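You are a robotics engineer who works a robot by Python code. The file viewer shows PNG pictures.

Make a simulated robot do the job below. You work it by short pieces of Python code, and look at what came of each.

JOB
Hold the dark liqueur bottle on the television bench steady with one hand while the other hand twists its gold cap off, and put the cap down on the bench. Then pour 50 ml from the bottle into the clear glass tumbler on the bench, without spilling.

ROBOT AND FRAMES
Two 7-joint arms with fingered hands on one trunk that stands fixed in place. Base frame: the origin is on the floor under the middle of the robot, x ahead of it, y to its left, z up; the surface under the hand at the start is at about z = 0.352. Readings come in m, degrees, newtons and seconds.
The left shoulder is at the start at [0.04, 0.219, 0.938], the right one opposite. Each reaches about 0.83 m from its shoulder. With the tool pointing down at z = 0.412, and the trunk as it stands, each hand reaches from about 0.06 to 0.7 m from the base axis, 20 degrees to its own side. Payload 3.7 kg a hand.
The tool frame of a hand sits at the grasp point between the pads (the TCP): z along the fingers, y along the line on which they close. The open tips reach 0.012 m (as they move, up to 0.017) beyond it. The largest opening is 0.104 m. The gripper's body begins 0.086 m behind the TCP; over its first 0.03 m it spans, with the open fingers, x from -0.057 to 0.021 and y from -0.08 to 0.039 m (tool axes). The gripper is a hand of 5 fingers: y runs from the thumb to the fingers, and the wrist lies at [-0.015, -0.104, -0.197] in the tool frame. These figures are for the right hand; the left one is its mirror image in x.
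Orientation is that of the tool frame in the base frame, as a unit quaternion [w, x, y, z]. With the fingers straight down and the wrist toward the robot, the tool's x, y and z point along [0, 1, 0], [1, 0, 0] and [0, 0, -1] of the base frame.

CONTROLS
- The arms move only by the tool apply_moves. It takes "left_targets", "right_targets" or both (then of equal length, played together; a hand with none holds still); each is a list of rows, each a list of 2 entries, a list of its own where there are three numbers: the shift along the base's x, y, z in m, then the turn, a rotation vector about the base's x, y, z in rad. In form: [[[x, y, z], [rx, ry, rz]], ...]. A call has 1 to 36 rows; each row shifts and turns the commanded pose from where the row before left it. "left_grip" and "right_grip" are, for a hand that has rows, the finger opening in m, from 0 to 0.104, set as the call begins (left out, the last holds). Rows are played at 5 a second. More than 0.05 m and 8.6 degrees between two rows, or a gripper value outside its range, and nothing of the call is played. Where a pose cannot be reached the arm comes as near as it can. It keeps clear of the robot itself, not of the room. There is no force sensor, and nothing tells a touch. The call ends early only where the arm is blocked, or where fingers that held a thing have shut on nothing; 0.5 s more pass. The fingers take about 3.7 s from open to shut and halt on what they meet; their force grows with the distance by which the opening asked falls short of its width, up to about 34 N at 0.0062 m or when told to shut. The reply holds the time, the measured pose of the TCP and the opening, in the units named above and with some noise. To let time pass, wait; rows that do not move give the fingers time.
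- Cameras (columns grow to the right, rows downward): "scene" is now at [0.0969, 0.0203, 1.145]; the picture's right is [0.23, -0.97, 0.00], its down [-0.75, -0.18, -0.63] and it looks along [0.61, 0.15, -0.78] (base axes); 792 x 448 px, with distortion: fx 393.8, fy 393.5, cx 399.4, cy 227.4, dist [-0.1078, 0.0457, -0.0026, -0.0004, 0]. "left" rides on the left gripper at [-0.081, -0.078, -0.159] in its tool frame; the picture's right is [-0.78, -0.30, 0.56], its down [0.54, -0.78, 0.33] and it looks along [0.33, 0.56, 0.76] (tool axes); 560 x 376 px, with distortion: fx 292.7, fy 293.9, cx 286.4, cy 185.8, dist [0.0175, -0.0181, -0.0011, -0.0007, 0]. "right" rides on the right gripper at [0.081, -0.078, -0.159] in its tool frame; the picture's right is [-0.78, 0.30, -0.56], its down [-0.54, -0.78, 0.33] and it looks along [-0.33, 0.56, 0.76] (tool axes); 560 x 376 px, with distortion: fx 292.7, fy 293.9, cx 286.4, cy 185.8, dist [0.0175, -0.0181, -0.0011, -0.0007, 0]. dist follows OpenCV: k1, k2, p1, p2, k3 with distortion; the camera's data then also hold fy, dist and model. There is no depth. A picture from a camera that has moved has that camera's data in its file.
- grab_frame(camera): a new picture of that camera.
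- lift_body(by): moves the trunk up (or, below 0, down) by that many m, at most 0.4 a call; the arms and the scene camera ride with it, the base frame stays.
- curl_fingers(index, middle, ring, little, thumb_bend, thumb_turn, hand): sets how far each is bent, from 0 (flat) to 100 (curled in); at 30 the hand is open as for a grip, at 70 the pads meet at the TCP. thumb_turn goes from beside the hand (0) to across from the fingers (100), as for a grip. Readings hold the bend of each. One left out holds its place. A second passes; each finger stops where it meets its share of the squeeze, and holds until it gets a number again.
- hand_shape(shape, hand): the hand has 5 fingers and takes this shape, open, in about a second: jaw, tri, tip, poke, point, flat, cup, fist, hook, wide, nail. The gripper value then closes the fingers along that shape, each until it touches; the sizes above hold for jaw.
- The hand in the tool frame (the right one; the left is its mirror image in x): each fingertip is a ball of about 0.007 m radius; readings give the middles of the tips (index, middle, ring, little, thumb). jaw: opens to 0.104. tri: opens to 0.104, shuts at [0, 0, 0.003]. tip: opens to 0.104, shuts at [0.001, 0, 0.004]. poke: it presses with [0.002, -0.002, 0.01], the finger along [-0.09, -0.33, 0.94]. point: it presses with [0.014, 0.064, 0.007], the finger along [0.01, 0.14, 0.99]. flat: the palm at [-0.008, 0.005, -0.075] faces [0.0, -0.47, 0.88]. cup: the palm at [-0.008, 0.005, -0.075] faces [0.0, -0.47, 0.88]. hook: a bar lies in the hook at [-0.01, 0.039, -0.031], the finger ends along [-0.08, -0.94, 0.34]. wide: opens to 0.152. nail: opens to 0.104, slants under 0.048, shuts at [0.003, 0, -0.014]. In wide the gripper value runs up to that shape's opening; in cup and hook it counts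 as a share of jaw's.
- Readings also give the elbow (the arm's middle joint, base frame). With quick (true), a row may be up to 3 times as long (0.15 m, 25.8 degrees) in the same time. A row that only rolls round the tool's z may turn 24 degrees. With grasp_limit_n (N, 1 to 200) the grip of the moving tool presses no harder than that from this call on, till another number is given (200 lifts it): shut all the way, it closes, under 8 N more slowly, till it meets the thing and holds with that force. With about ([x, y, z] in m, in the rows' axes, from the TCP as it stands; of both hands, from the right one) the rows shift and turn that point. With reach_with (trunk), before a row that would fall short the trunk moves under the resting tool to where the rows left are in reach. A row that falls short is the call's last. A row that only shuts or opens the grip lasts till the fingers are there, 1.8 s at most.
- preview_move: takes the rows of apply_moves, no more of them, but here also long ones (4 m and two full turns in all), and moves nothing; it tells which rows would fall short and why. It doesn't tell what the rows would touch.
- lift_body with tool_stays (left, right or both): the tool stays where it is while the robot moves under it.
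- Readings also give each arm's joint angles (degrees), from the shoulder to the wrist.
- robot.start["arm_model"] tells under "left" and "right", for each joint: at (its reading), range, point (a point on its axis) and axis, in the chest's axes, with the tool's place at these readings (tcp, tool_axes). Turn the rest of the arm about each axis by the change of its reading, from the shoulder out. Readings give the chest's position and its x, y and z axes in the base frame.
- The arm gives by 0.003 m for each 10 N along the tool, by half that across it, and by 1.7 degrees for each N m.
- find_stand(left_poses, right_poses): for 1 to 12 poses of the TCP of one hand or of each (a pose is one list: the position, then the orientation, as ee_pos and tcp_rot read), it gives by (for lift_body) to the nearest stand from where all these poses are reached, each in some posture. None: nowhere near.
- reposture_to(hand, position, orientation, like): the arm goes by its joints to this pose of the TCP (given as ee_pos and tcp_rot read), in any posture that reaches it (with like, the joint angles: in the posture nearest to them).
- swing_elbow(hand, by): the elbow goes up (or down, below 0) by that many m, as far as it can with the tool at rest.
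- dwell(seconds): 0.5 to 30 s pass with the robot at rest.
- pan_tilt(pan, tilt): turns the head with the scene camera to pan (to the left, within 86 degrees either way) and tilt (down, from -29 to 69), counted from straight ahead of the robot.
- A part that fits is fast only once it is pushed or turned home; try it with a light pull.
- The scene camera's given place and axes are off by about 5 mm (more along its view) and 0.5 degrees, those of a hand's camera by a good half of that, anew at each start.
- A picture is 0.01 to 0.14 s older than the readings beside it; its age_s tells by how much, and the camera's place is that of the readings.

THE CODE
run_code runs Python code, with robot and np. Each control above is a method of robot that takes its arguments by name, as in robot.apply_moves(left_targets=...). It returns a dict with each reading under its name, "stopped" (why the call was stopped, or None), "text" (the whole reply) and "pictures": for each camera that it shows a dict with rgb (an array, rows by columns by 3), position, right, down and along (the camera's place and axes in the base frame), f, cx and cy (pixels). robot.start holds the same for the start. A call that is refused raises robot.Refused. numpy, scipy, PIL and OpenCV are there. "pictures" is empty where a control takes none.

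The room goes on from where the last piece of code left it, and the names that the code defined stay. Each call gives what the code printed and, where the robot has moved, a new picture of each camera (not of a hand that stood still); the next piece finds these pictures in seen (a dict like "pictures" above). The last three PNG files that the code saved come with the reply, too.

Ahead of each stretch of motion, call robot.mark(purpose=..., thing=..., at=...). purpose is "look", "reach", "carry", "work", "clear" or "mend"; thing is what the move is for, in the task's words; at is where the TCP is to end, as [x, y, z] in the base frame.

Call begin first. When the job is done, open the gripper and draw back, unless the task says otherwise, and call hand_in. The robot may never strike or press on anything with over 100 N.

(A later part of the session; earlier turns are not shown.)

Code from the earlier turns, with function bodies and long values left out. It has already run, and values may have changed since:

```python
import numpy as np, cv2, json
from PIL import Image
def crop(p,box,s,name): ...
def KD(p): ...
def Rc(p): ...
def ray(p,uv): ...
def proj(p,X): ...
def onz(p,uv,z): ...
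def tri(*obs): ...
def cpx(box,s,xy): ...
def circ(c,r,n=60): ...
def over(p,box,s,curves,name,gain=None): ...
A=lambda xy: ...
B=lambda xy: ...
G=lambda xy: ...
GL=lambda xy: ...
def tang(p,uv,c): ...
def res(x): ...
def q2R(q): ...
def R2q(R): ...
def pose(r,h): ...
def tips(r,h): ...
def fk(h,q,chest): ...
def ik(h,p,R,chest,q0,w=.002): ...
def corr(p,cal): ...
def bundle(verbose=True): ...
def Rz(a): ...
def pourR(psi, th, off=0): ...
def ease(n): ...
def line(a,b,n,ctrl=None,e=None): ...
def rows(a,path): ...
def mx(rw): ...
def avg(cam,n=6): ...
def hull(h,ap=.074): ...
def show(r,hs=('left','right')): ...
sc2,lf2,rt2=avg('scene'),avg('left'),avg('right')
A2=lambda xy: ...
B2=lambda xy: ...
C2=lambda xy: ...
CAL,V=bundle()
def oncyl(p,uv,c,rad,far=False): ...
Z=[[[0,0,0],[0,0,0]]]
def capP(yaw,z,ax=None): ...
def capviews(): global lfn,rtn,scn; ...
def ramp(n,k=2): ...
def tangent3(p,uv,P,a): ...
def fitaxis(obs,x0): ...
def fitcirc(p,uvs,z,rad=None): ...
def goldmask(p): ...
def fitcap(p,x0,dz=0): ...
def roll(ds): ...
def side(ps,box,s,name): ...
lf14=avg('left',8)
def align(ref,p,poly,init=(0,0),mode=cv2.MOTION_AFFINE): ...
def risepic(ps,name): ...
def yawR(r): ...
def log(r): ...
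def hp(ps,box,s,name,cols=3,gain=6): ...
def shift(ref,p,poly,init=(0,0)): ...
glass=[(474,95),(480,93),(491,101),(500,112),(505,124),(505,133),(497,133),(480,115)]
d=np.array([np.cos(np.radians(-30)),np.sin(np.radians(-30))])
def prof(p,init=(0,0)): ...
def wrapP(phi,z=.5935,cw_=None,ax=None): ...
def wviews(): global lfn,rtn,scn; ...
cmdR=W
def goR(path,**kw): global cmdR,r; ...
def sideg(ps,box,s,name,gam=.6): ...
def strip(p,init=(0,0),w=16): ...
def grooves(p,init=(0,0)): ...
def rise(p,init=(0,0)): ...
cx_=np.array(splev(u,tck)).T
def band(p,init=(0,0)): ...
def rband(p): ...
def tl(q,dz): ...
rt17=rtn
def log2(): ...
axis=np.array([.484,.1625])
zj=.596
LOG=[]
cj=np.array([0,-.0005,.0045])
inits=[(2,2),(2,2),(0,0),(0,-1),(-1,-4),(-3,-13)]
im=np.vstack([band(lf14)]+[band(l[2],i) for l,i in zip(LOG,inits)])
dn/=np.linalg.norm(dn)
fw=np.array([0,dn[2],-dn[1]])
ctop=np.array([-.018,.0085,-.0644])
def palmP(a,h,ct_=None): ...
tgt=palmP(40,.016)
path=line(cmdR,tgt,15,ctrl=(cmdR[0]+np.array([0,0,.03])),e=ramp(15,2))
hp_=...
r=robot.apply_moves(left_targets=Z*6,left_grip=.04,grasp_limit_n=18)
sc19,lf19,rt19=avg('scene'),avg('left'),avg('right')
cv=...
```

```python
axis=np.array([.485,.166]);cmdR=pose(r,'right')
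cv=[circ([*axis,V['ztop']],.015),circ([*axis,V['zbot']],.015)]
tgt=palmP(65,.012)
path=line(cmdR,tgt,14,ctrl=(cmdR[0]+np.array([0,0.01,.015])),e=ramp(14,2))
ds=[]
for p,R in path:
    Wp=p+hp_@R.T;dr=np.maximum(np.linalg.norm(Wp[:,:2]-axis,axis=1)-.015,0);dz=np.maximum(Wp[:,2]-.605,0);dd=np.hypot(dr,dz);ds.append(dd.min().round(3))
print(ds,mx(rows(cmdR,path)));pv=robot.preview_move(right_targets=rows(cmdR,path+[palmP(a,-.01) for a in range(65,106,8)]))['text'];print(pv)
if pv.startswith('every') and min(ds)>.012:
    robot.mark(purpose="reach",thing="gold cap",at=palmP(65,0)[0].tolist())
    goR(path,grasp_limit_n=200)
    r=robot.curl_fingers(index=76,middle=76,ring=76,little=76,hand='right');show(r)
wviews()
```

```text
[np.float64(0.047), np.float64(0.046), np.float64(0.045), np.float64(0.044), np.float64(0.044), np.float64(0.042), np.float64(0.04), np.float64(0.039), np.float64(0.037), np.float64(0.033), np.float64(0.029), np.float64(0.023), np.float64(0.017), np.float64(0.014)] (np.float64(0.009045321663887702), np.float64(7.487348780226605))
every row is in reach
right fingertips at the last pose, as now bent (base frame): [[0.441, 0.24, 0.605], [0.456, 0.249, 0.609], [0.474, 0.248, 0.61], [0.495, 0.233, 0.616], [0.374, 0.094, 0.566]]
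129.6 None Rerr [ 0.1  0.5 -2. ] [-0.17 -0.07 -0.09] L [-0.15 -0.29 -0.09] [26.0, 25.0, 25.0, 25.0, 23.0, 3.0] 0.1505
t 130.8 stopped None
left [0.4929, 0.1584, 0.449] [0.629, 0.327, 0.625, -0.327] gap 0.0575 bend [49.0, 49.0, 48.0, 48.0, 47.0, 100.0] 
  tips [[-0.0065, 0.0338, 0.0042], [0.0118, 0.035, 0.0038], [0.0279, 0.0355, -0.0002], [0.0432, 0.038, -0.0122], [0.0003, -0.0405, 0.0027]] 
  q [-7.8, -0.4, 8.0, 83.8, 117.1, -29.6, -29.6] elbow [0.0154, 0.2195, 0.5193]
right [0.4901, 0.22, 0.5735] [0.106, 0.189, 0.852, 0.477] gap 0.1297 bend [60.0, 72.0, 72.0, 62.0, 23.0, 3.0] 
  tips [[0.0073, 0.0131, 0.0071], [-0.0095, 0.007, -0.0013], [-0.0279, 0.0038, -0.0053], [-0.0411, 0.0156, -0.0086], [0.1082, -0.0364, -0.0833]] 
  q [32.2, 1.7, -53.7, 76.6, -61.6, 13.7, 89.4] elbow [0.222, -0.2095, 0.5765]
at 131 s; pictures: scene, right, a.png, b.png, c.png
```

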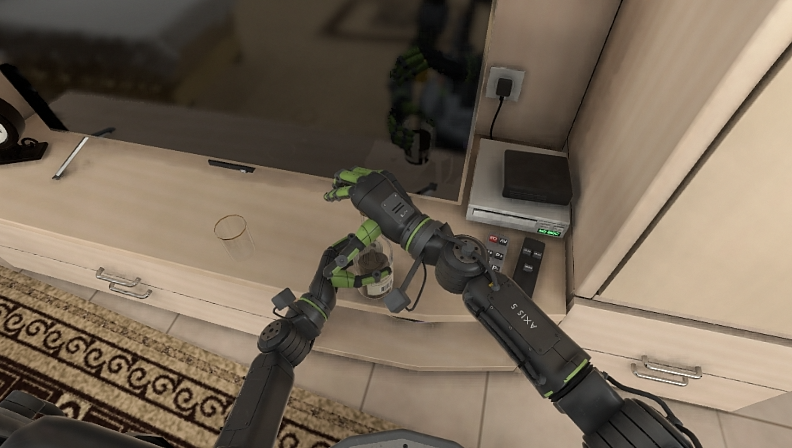

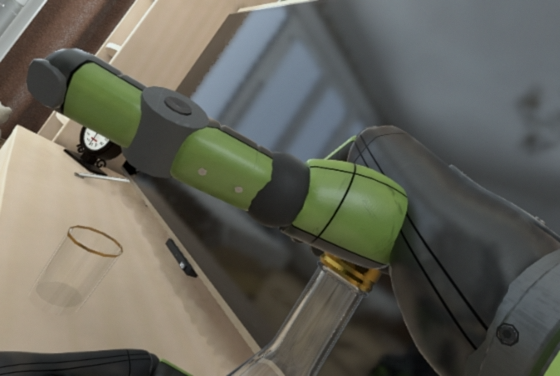

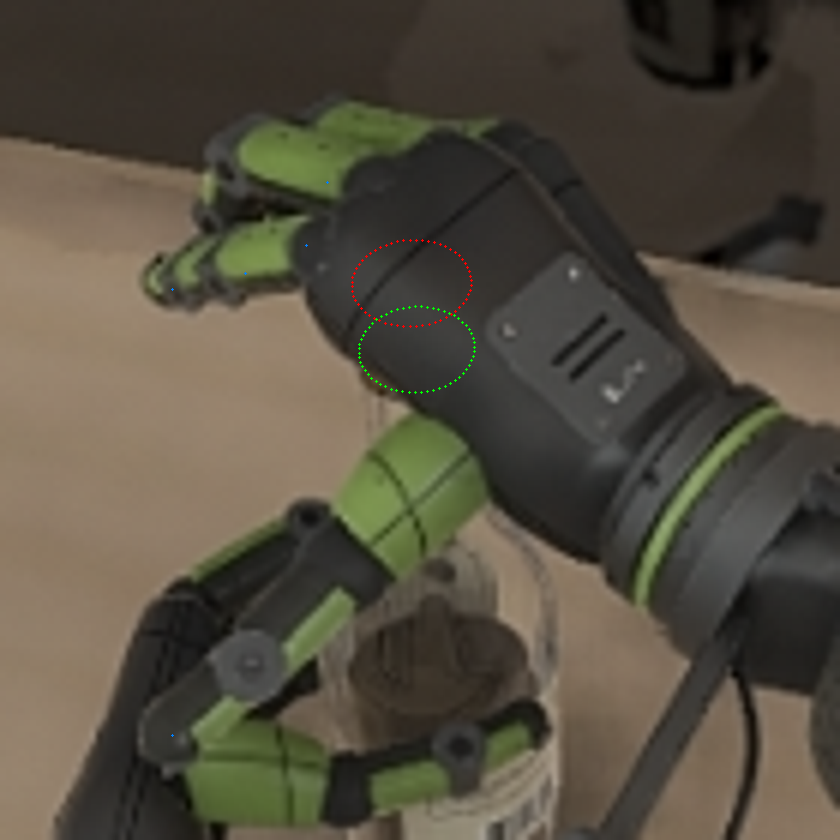

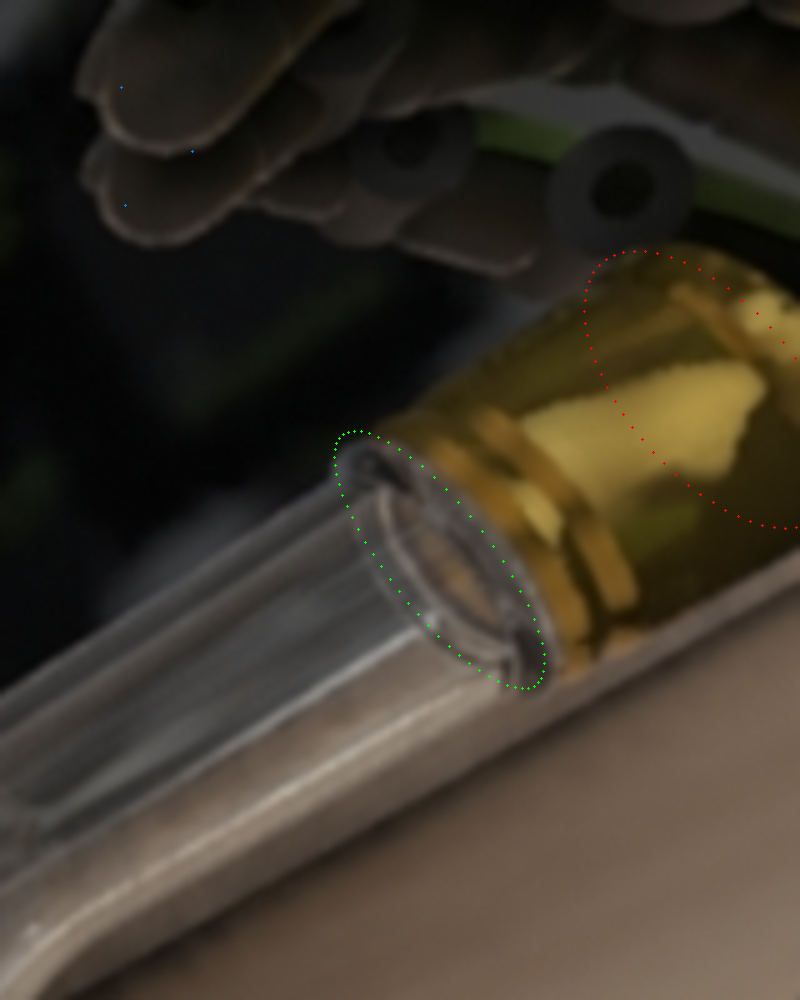

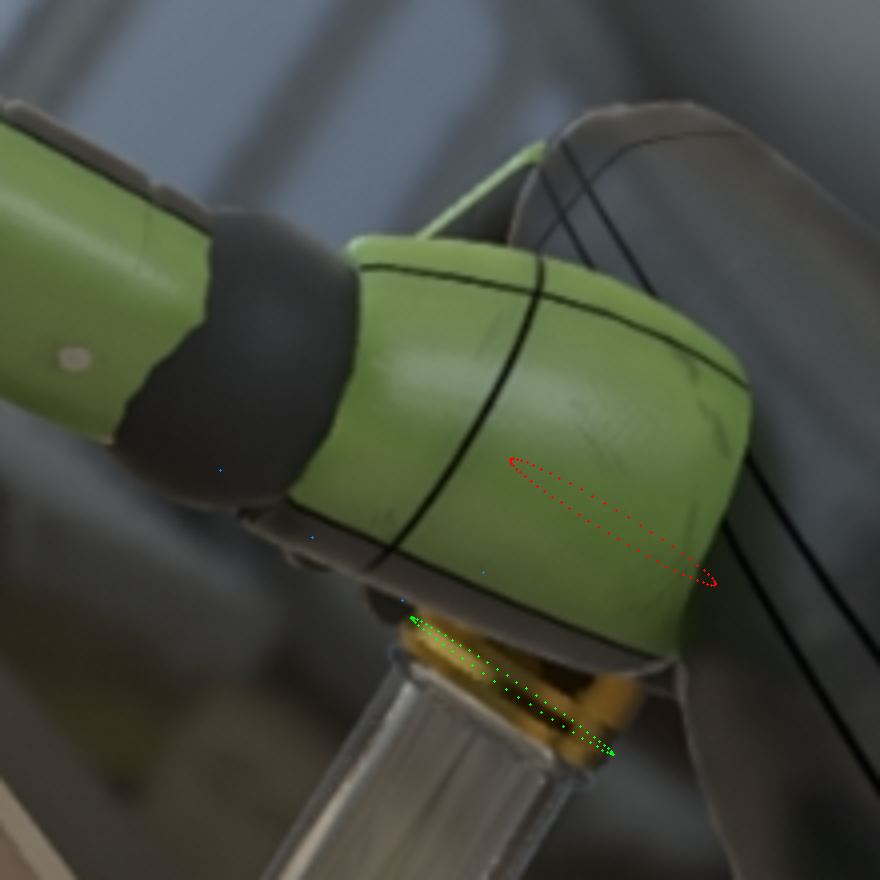

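```python
import inspect
wviews()
print(fw,dn,ctop,cmdR)
```

```text
[0.    0.522 0.853] [ 0.    -0.853  0.522] [-0.018   0.0085 -0.0644] (array([0.49  , 0.2194, 0.5751]), array([[-0.9063,  0.2206,  0.3605],
       [ 0.4226,  0.4731,  0.773 ],
       [ 0.    ,  0.853 , -0.522 ]]))
at 131 s; pictures: a.png, b.png, c.png
```

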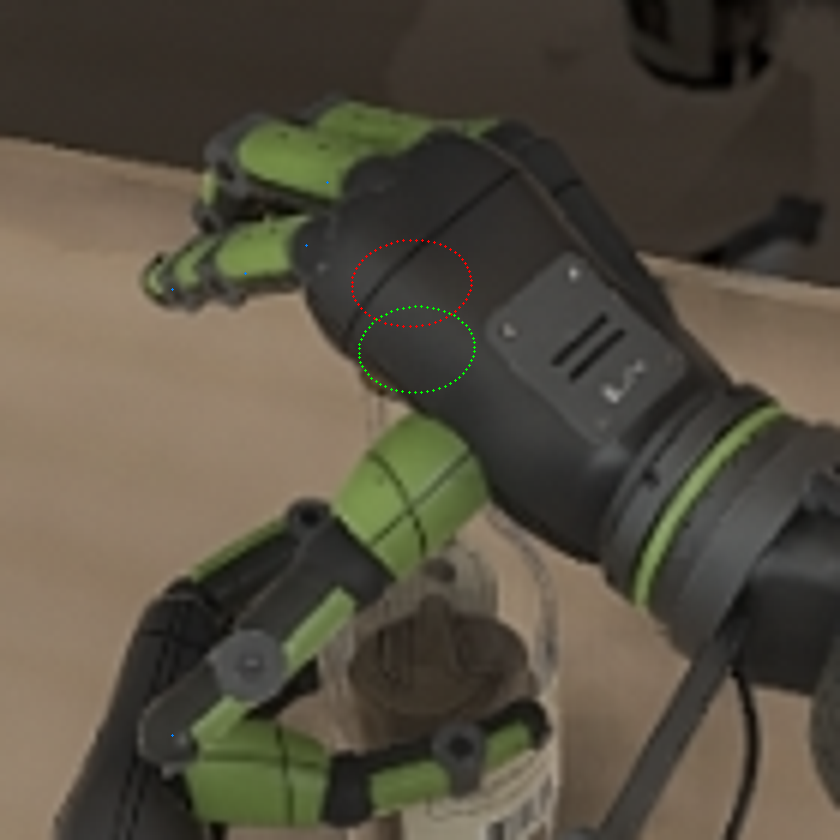

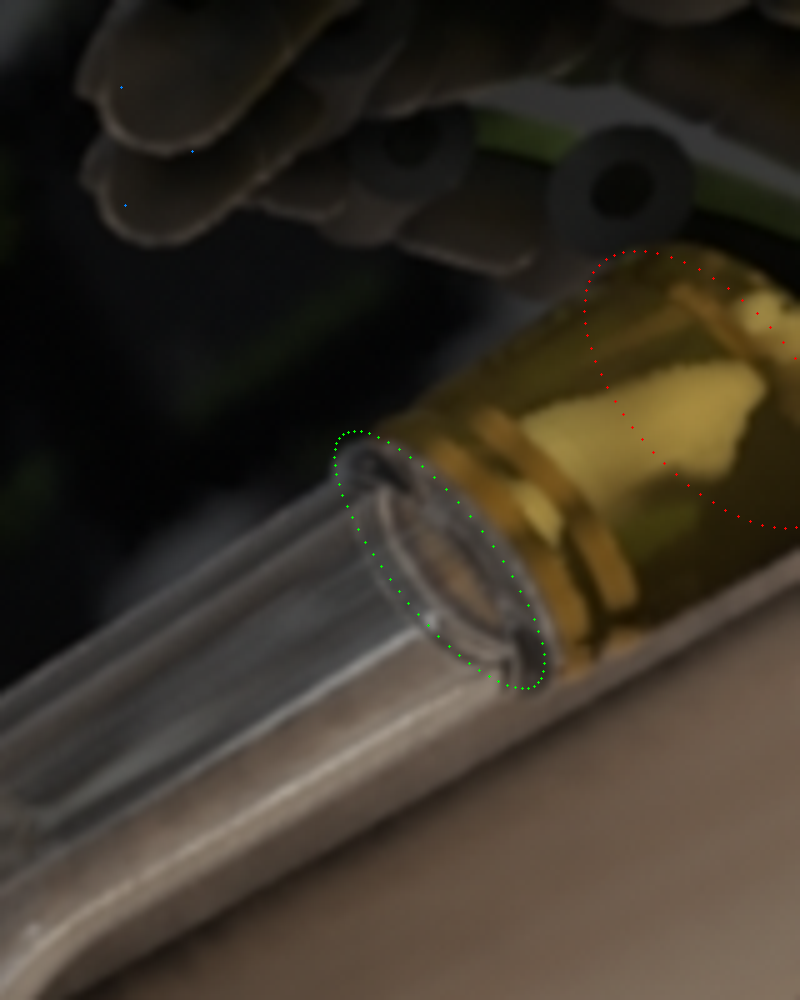

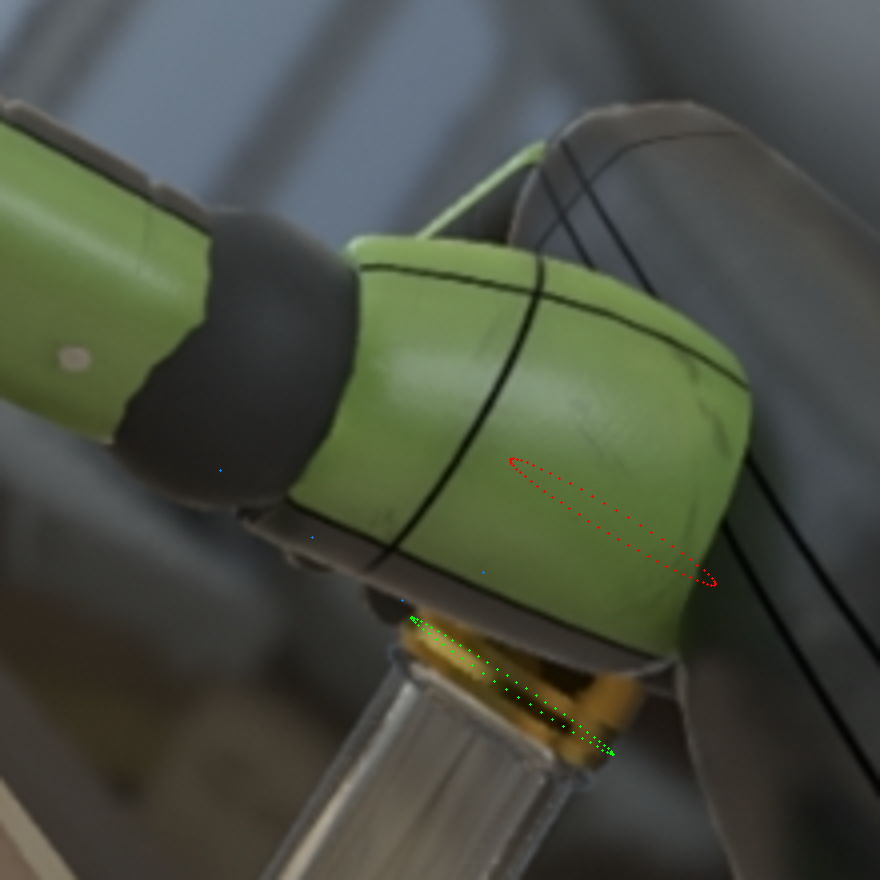

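```python
robot.mark(purpose='work',thing='gold cap',at=[float(v) for v in palmP(65,-.008)[0]])
goR([palmP(65,h) for h in (.008,.004,.001,-.002,-.004)])
print(r['right_ee_pos'],r['left_ee_pos'],r['chest position'])
wviews()
```

```text
132.3 None Rerr [ 1.1 -0.2  0.3] [-0.03  0.1   0.03] L [-0.15 -0.29 -0.09] [75.0, 76.0, 76.0, 61.0, 23.0, 3.0] 0.12
[0.4911, 0.2192, 0.5594] [0.4929, 0.1584, 0.449] [0.0002, 0.0016, 0.8413]
at 132 s; pictures: scene, right, a.png, b.png, c.png
```

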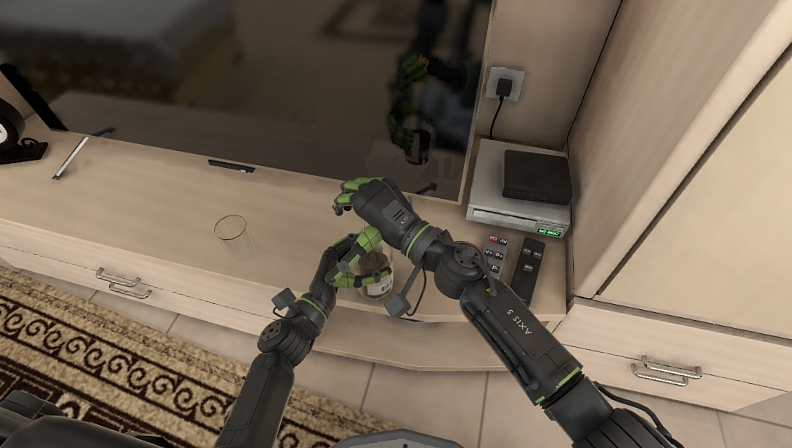

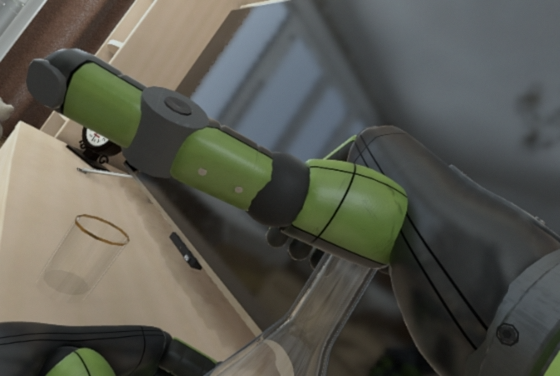

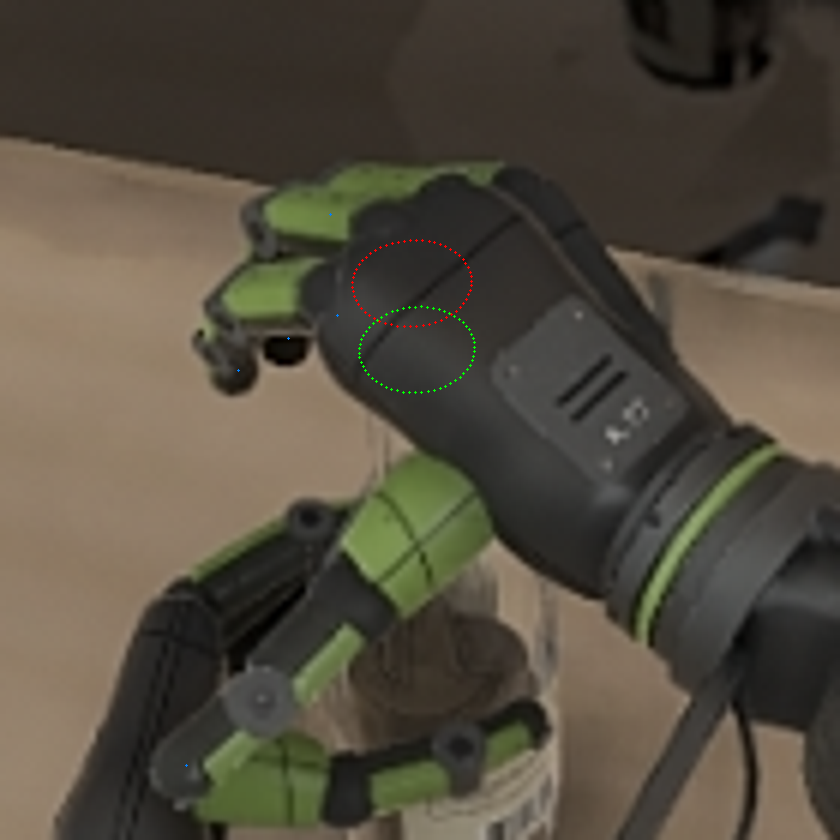

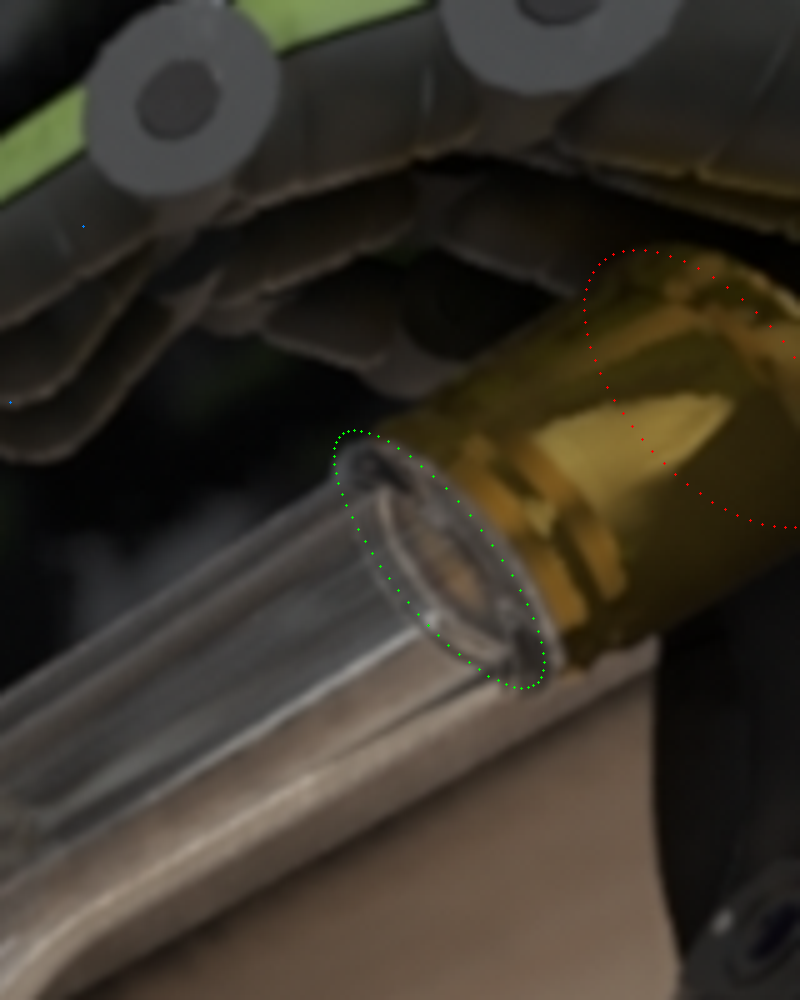

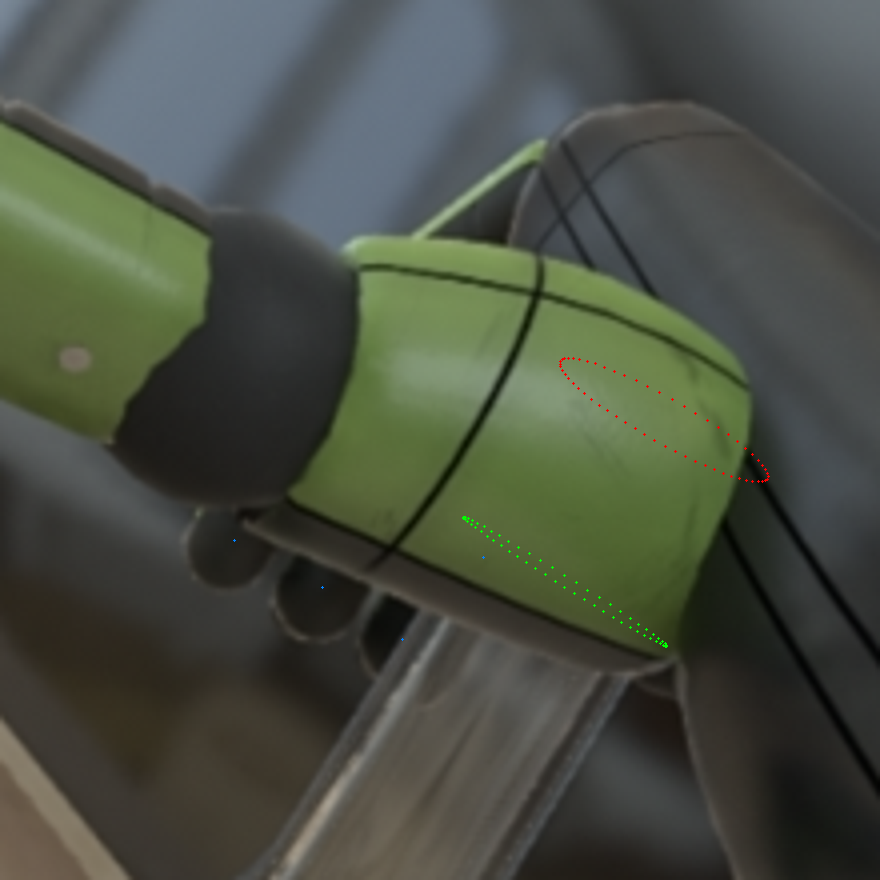

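```python
goR([palmP(65,h) for h in (-.0065,-.009)])
print(r['right_ee_pos'],r['left_ee_pos'],r['chest position'],r['right_joint angles'])
lfn=avg('left',4);over(corr(lfn,CAL),(400,0,560,200),5,cv+[tips(r,'right')],'b.png')
```

```text
133.2 None Rerr [ 0.2 -0.2  1.7] [-0.2   0.04 -0.02] L [-0.15 -0.29 -0.09] [76.0, 76.0, 76.0, 61.0, 23.0, 3.0] 0.1182
[0.4902, 0.2192, 0.5558] [0.4928, 0.1584, 0.449] [0.0, 0.0015, 0.8413] [29.3, -0.5, -49.9, 73.3, -60.6, 17.7, 83.7]
at 133 s; pictures: scene, right, b.png
```

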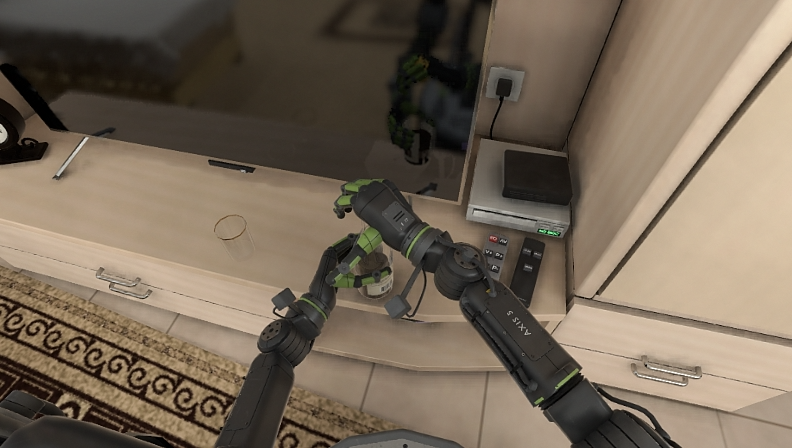

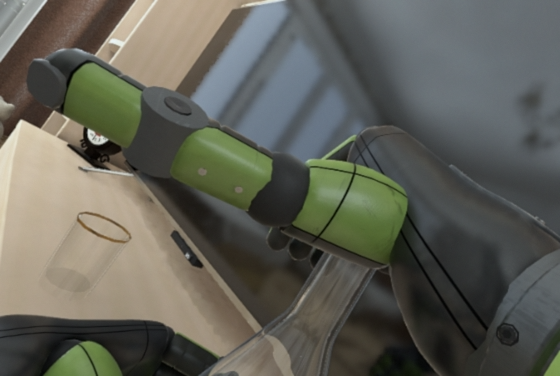

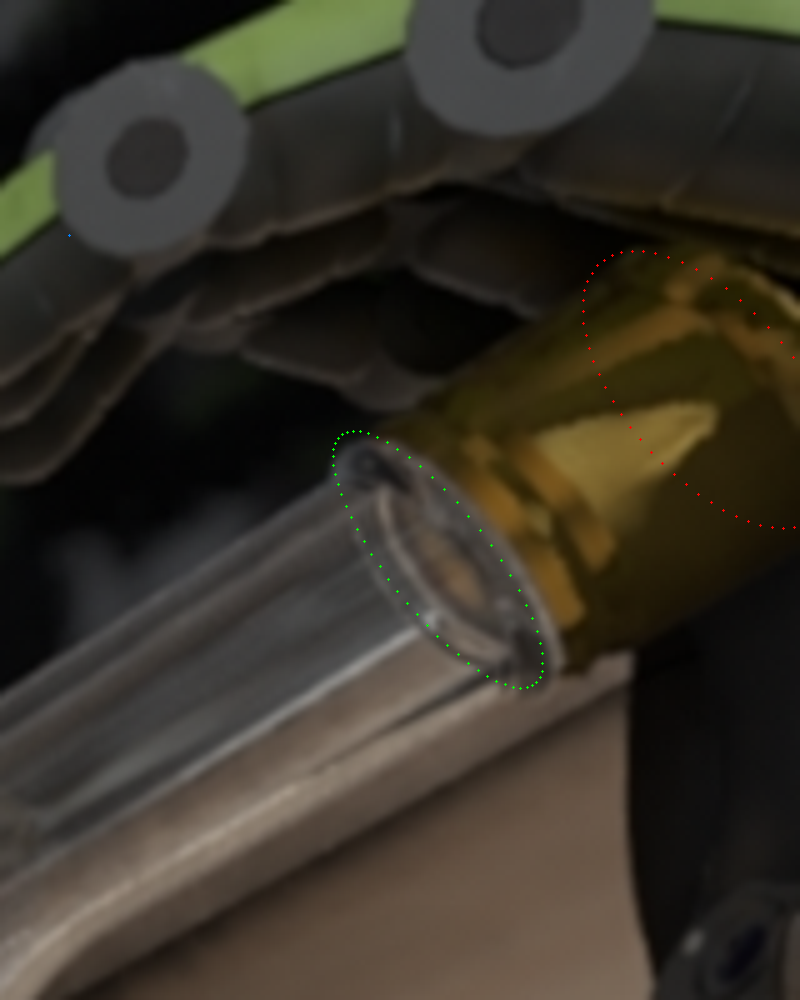

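```python
goR([palmP(65,h) for h in (-.012,-.015,-.017)])
print(r['right_ee_pos'],r['left_ee_pos'],r['chest position'],r['right_joint angles'])
lfn=avg('left',4);over(corr(lfn,CAL),(400,0,560,200),5,cv+[tips(r,'right')],'b.png')
```

```text
134.3 None Rerr [ 0.6 -1.2  7.1] [-0.63 -0.23 -0.1 ] L [-0.08 -0.32 -0.16] [76.0, 76.0, 76.0, 63.0, 23.0, 3.0] 0.1182
[0.4906, 0.2182, 0.5532] [0.4927, 0.1585, 0.449] [-0.0011, 0.0012, 0.8417] [29.6, -0.4, -50.3, 73.1, -60.8, 17.5, 83.8]
at 134 s; pictures: scene, b.png
```

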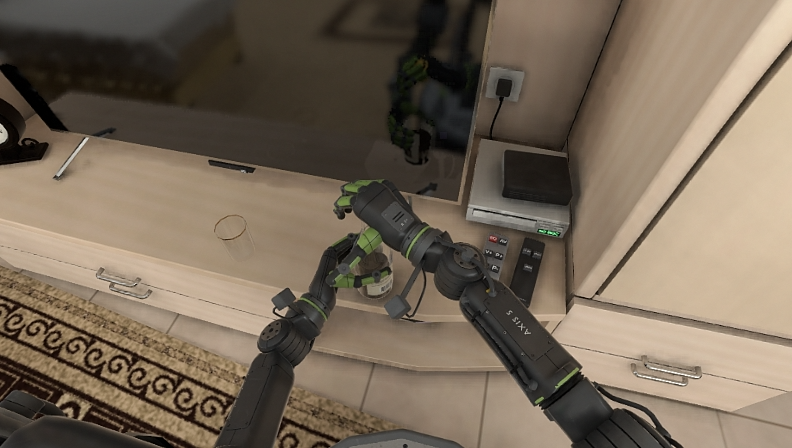

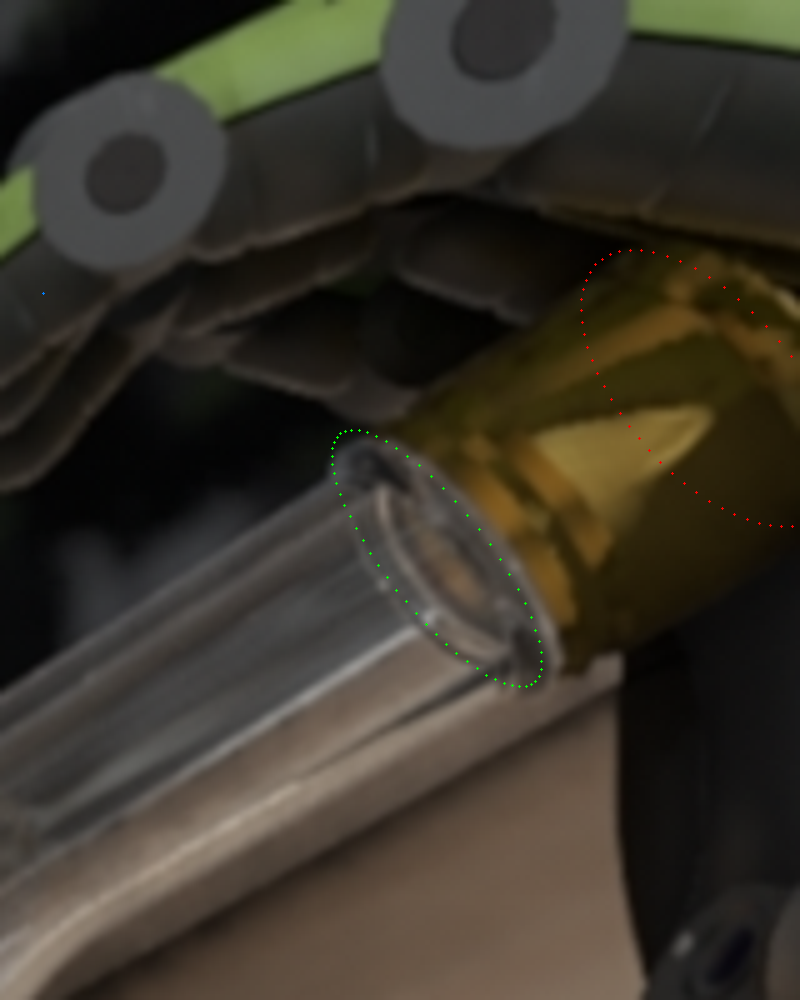

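```python
lfA=lfn
goR([palmP(65.5,-.0185),palmP(67,-.020),palmP(69,-.020)])
print(r['right_ee_pos'],r['left_ee_pos'],r['chest position'],r['right_joint angles'])
lfB=avg('left',4)
goR([palmP(72,-.020),palmP(75,-.020)])
lfC=avg('left',4)
print(r['right_ee_pos'],r['left_ee_pos'],r['chest position'],r['right_joint angles'])
side([lfA,lfB,lfC],(440,20,560,160),5,'a.png')
Image.fromarray(np.vstack([band(p) for p in (lf14,lfA,lfB,lfC)])).save('b.png')
print([rise(p) for p in (lfA,lfB,lfC)],[shift(lf14,p,glass,(0,0)) for p in (lfA,lfB,lfC)])
```

```text
135.4 None Rerr [ 0.4 -0.4 10.4] [-0.8  -0.51 -0.25] L [-0.07 -0.14 -0.09] [76.0, 76.0, 76.0, 61.0, 23.0, 3.0] 0.1182
[0.4867, 0.2192, 0.5535] [0.4927, 0.1584, 0.4491] [-0.0013, 0.0011, 0.8416] [30.9, -0.3, -49.9, 71.1, -59.7, 22.4, 83.4]
136.3 None Rerr [0.5 0.3 9.8] [-1.11 -0.74 -0.12] L [-0.11 -0.22  0.09] [76.0, 76.0, 76.0, 61.0, 23.0, 3.0] 0.1182
[0.4812, 0.2197, 0.5529] [0.4928, 0.1585, 0.4492] [-0.0013, 0.0012, 0.8416] [33.4, -0.6, -49.6, 67.4, -57.7, 30.1, 82.7]
[np.float64(-0.55), np.float64(-1.1500000000000001), np.float64(-0.75)] [array([-2.5098,  0.5047]), array([-2.6565,  1.0818]), array([-3.173 ,  1.3967])]
at 136 s; pictures: scene, right, a.png, b.png
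```

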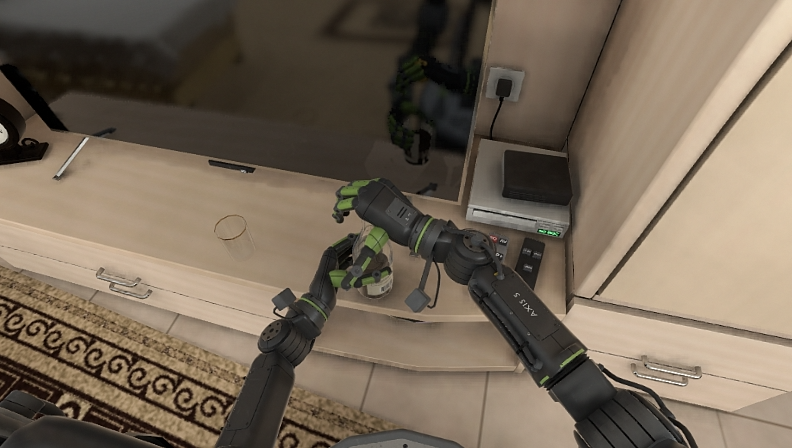

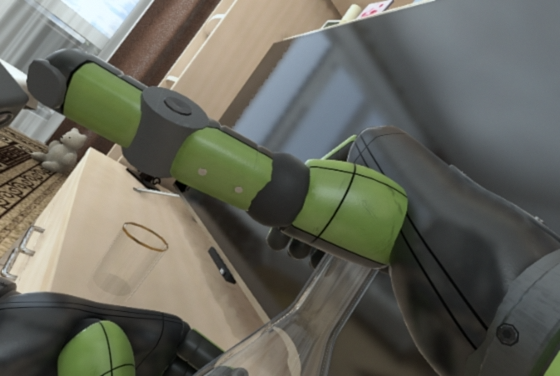

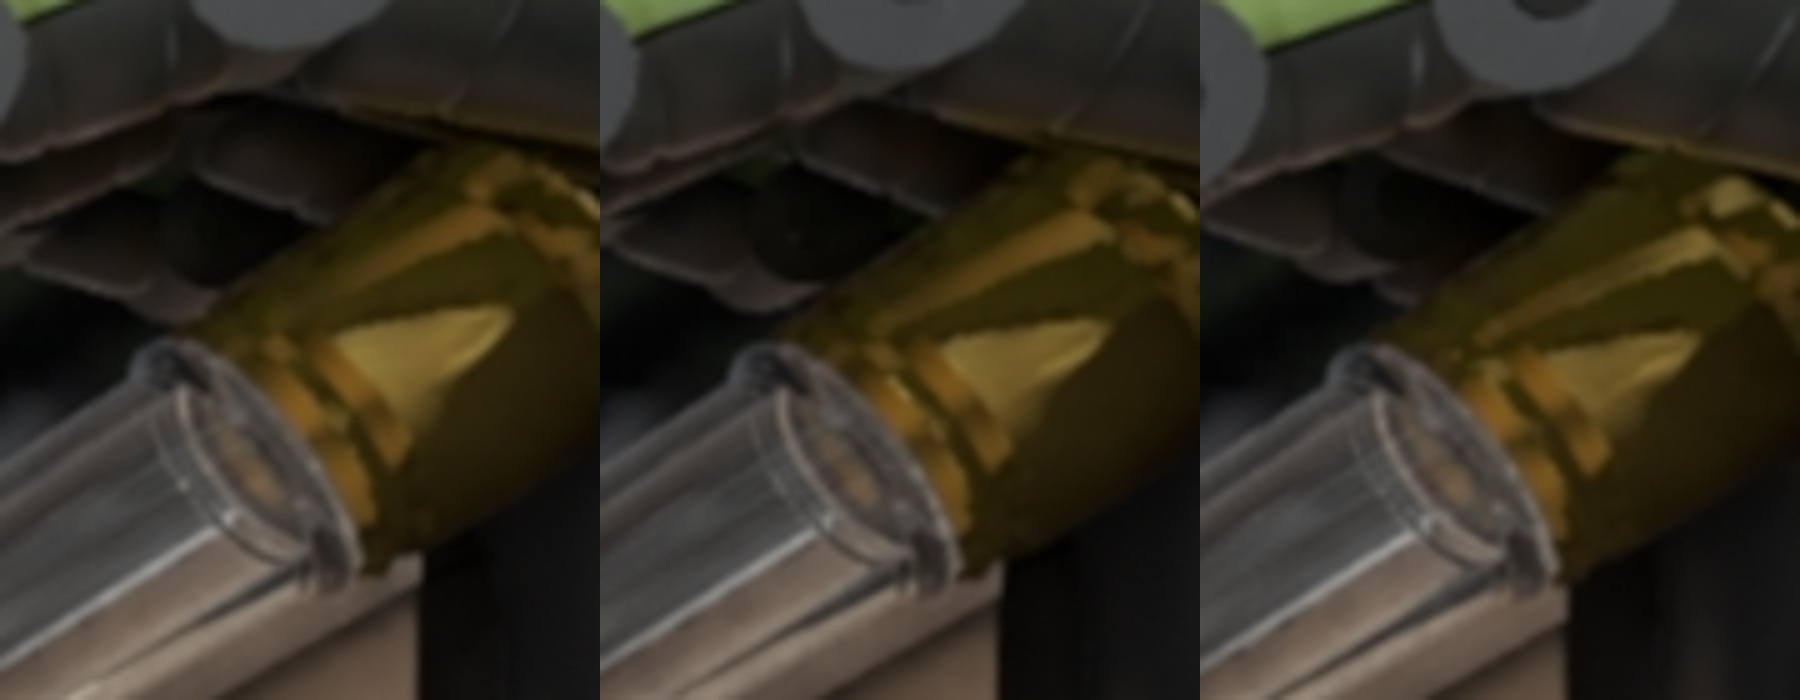

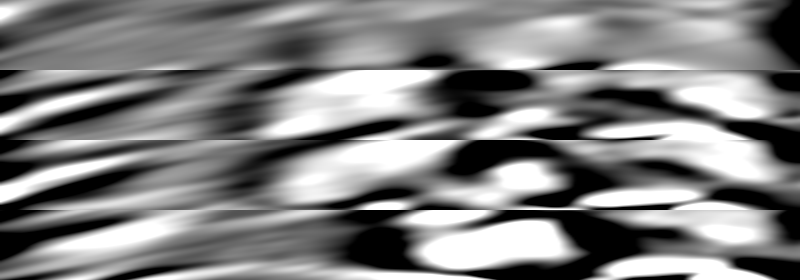

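```python
print(d,cx_[[0,-1]],cx_.shape)
lfC=avg('left',12)
hp([lf14,lfA,lfB,lfC],(460,35,560,145),7,'a.png',cols=2,gain=14)
```

```text
[ 0.866 -0.5  ] [[523.9346  53.1277]
 [559.9363  69.0927]] (400, 2)
at 136 s; pictures: a.png
```

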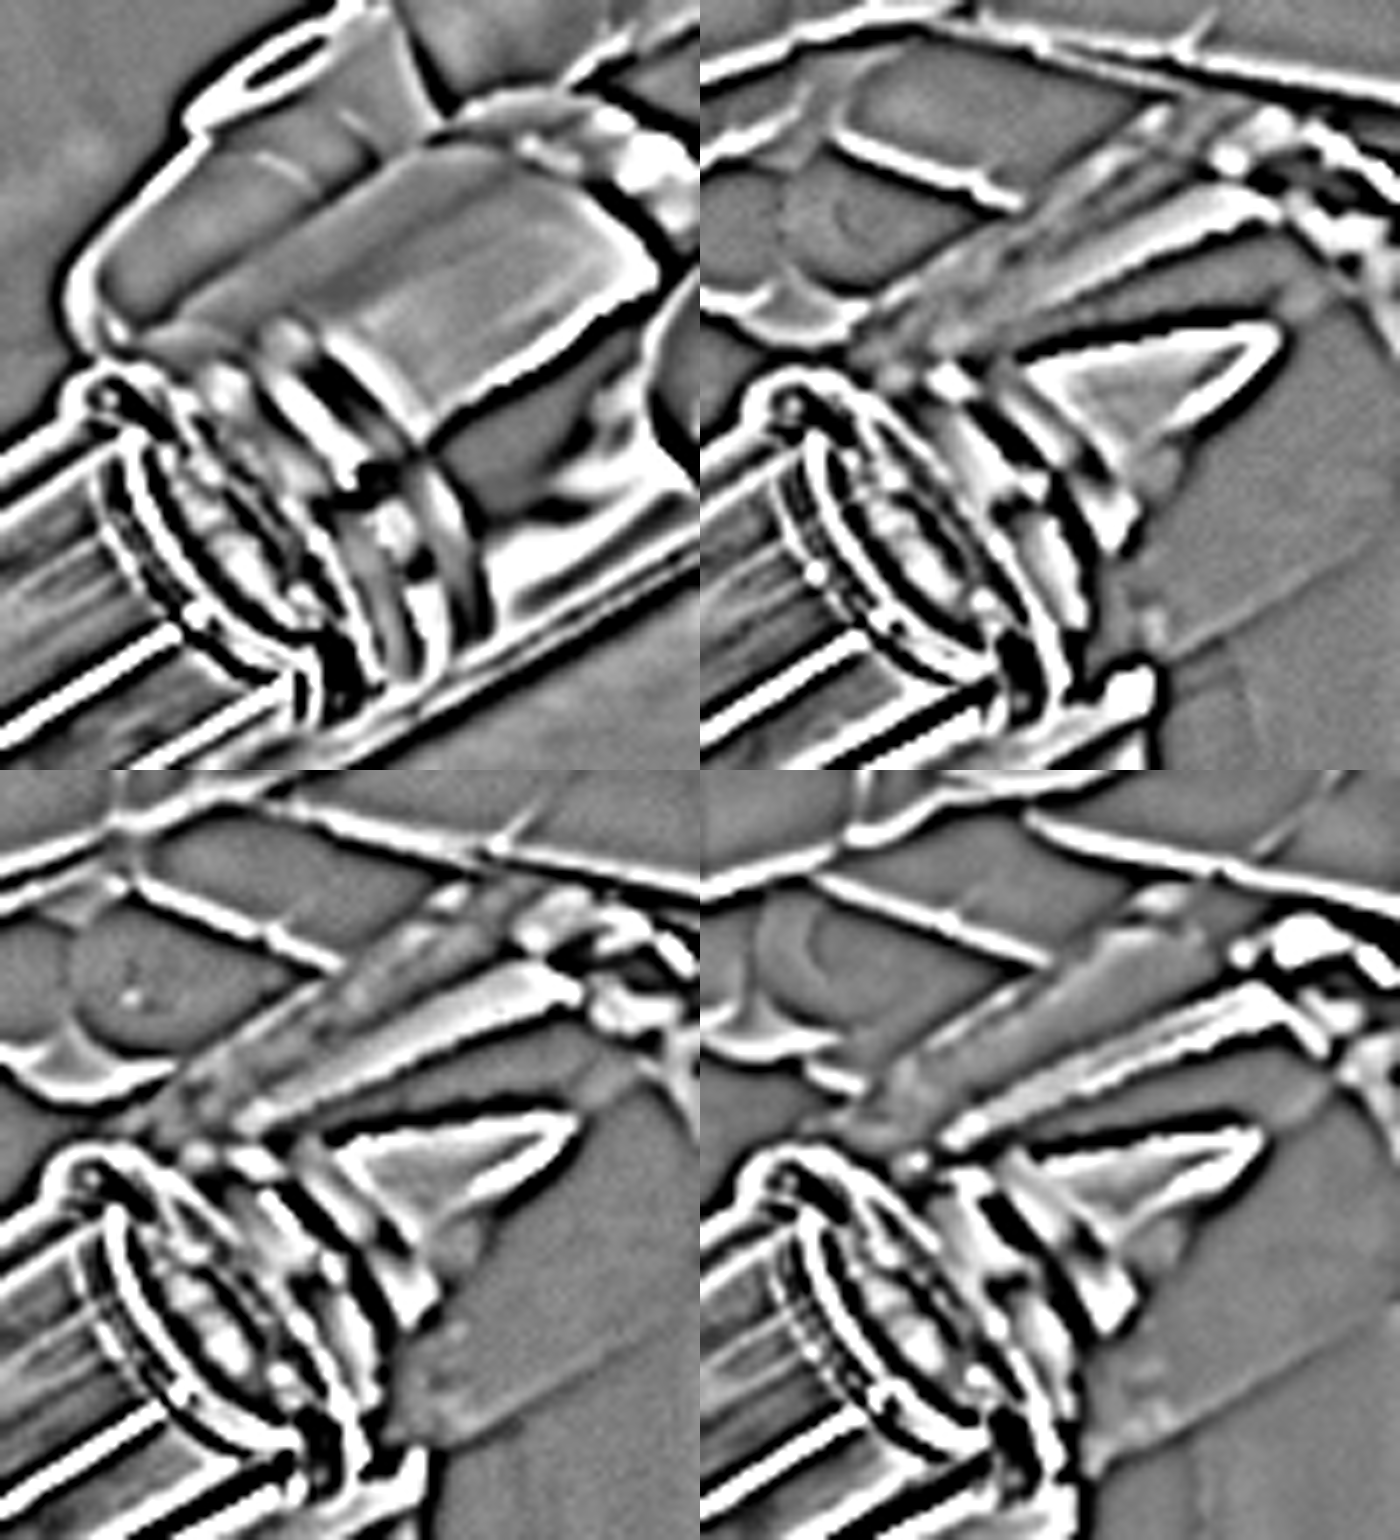

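```python
scC=avg('scene',4);rtC=avg('right',3)
goR([palmP(a,-.020) for a in (78,82,86,89)])
lfD=avg('left',6)
print(r['right_ee_pos'],r['left_ee_pos'],r['chest position'],r['right_joint angles'])
side([lfA,lfC,lfD],(440,20,560,160),5,'a.png')
side([lfA,lfD],(150,100,560,376),2,'b.png')
print([rise(p) for p in (lfC,lfD)],[shift(lf14,p,glass,(0,0)) for p in (lfC,lfD)])
```

```text
137.7 None Rerr [ 0.1 -0.2  9.5] [-1.16 -1.05 -0.38] L [-0.04 -0.25  0.02] [76.0, 76.0, 77.0, 61.0, 23.0, 3.0] 0.1182
[0.468, 0.2166, 0.5526] [0.4924, 0.158, 0.4507] [-0.0012, 0.0013, 0.8414] [41.7, -1.1, -54.2, 56.0, -46.9, 46.4, 77.9]
[np.float64(-0.7000000000000001), np.float64(-0.4)] [array([-3.1712,  1.4004]), array([-3.1366,  1.4165])]
at 138 s; pictures: scene, right, a.png, b.png
```

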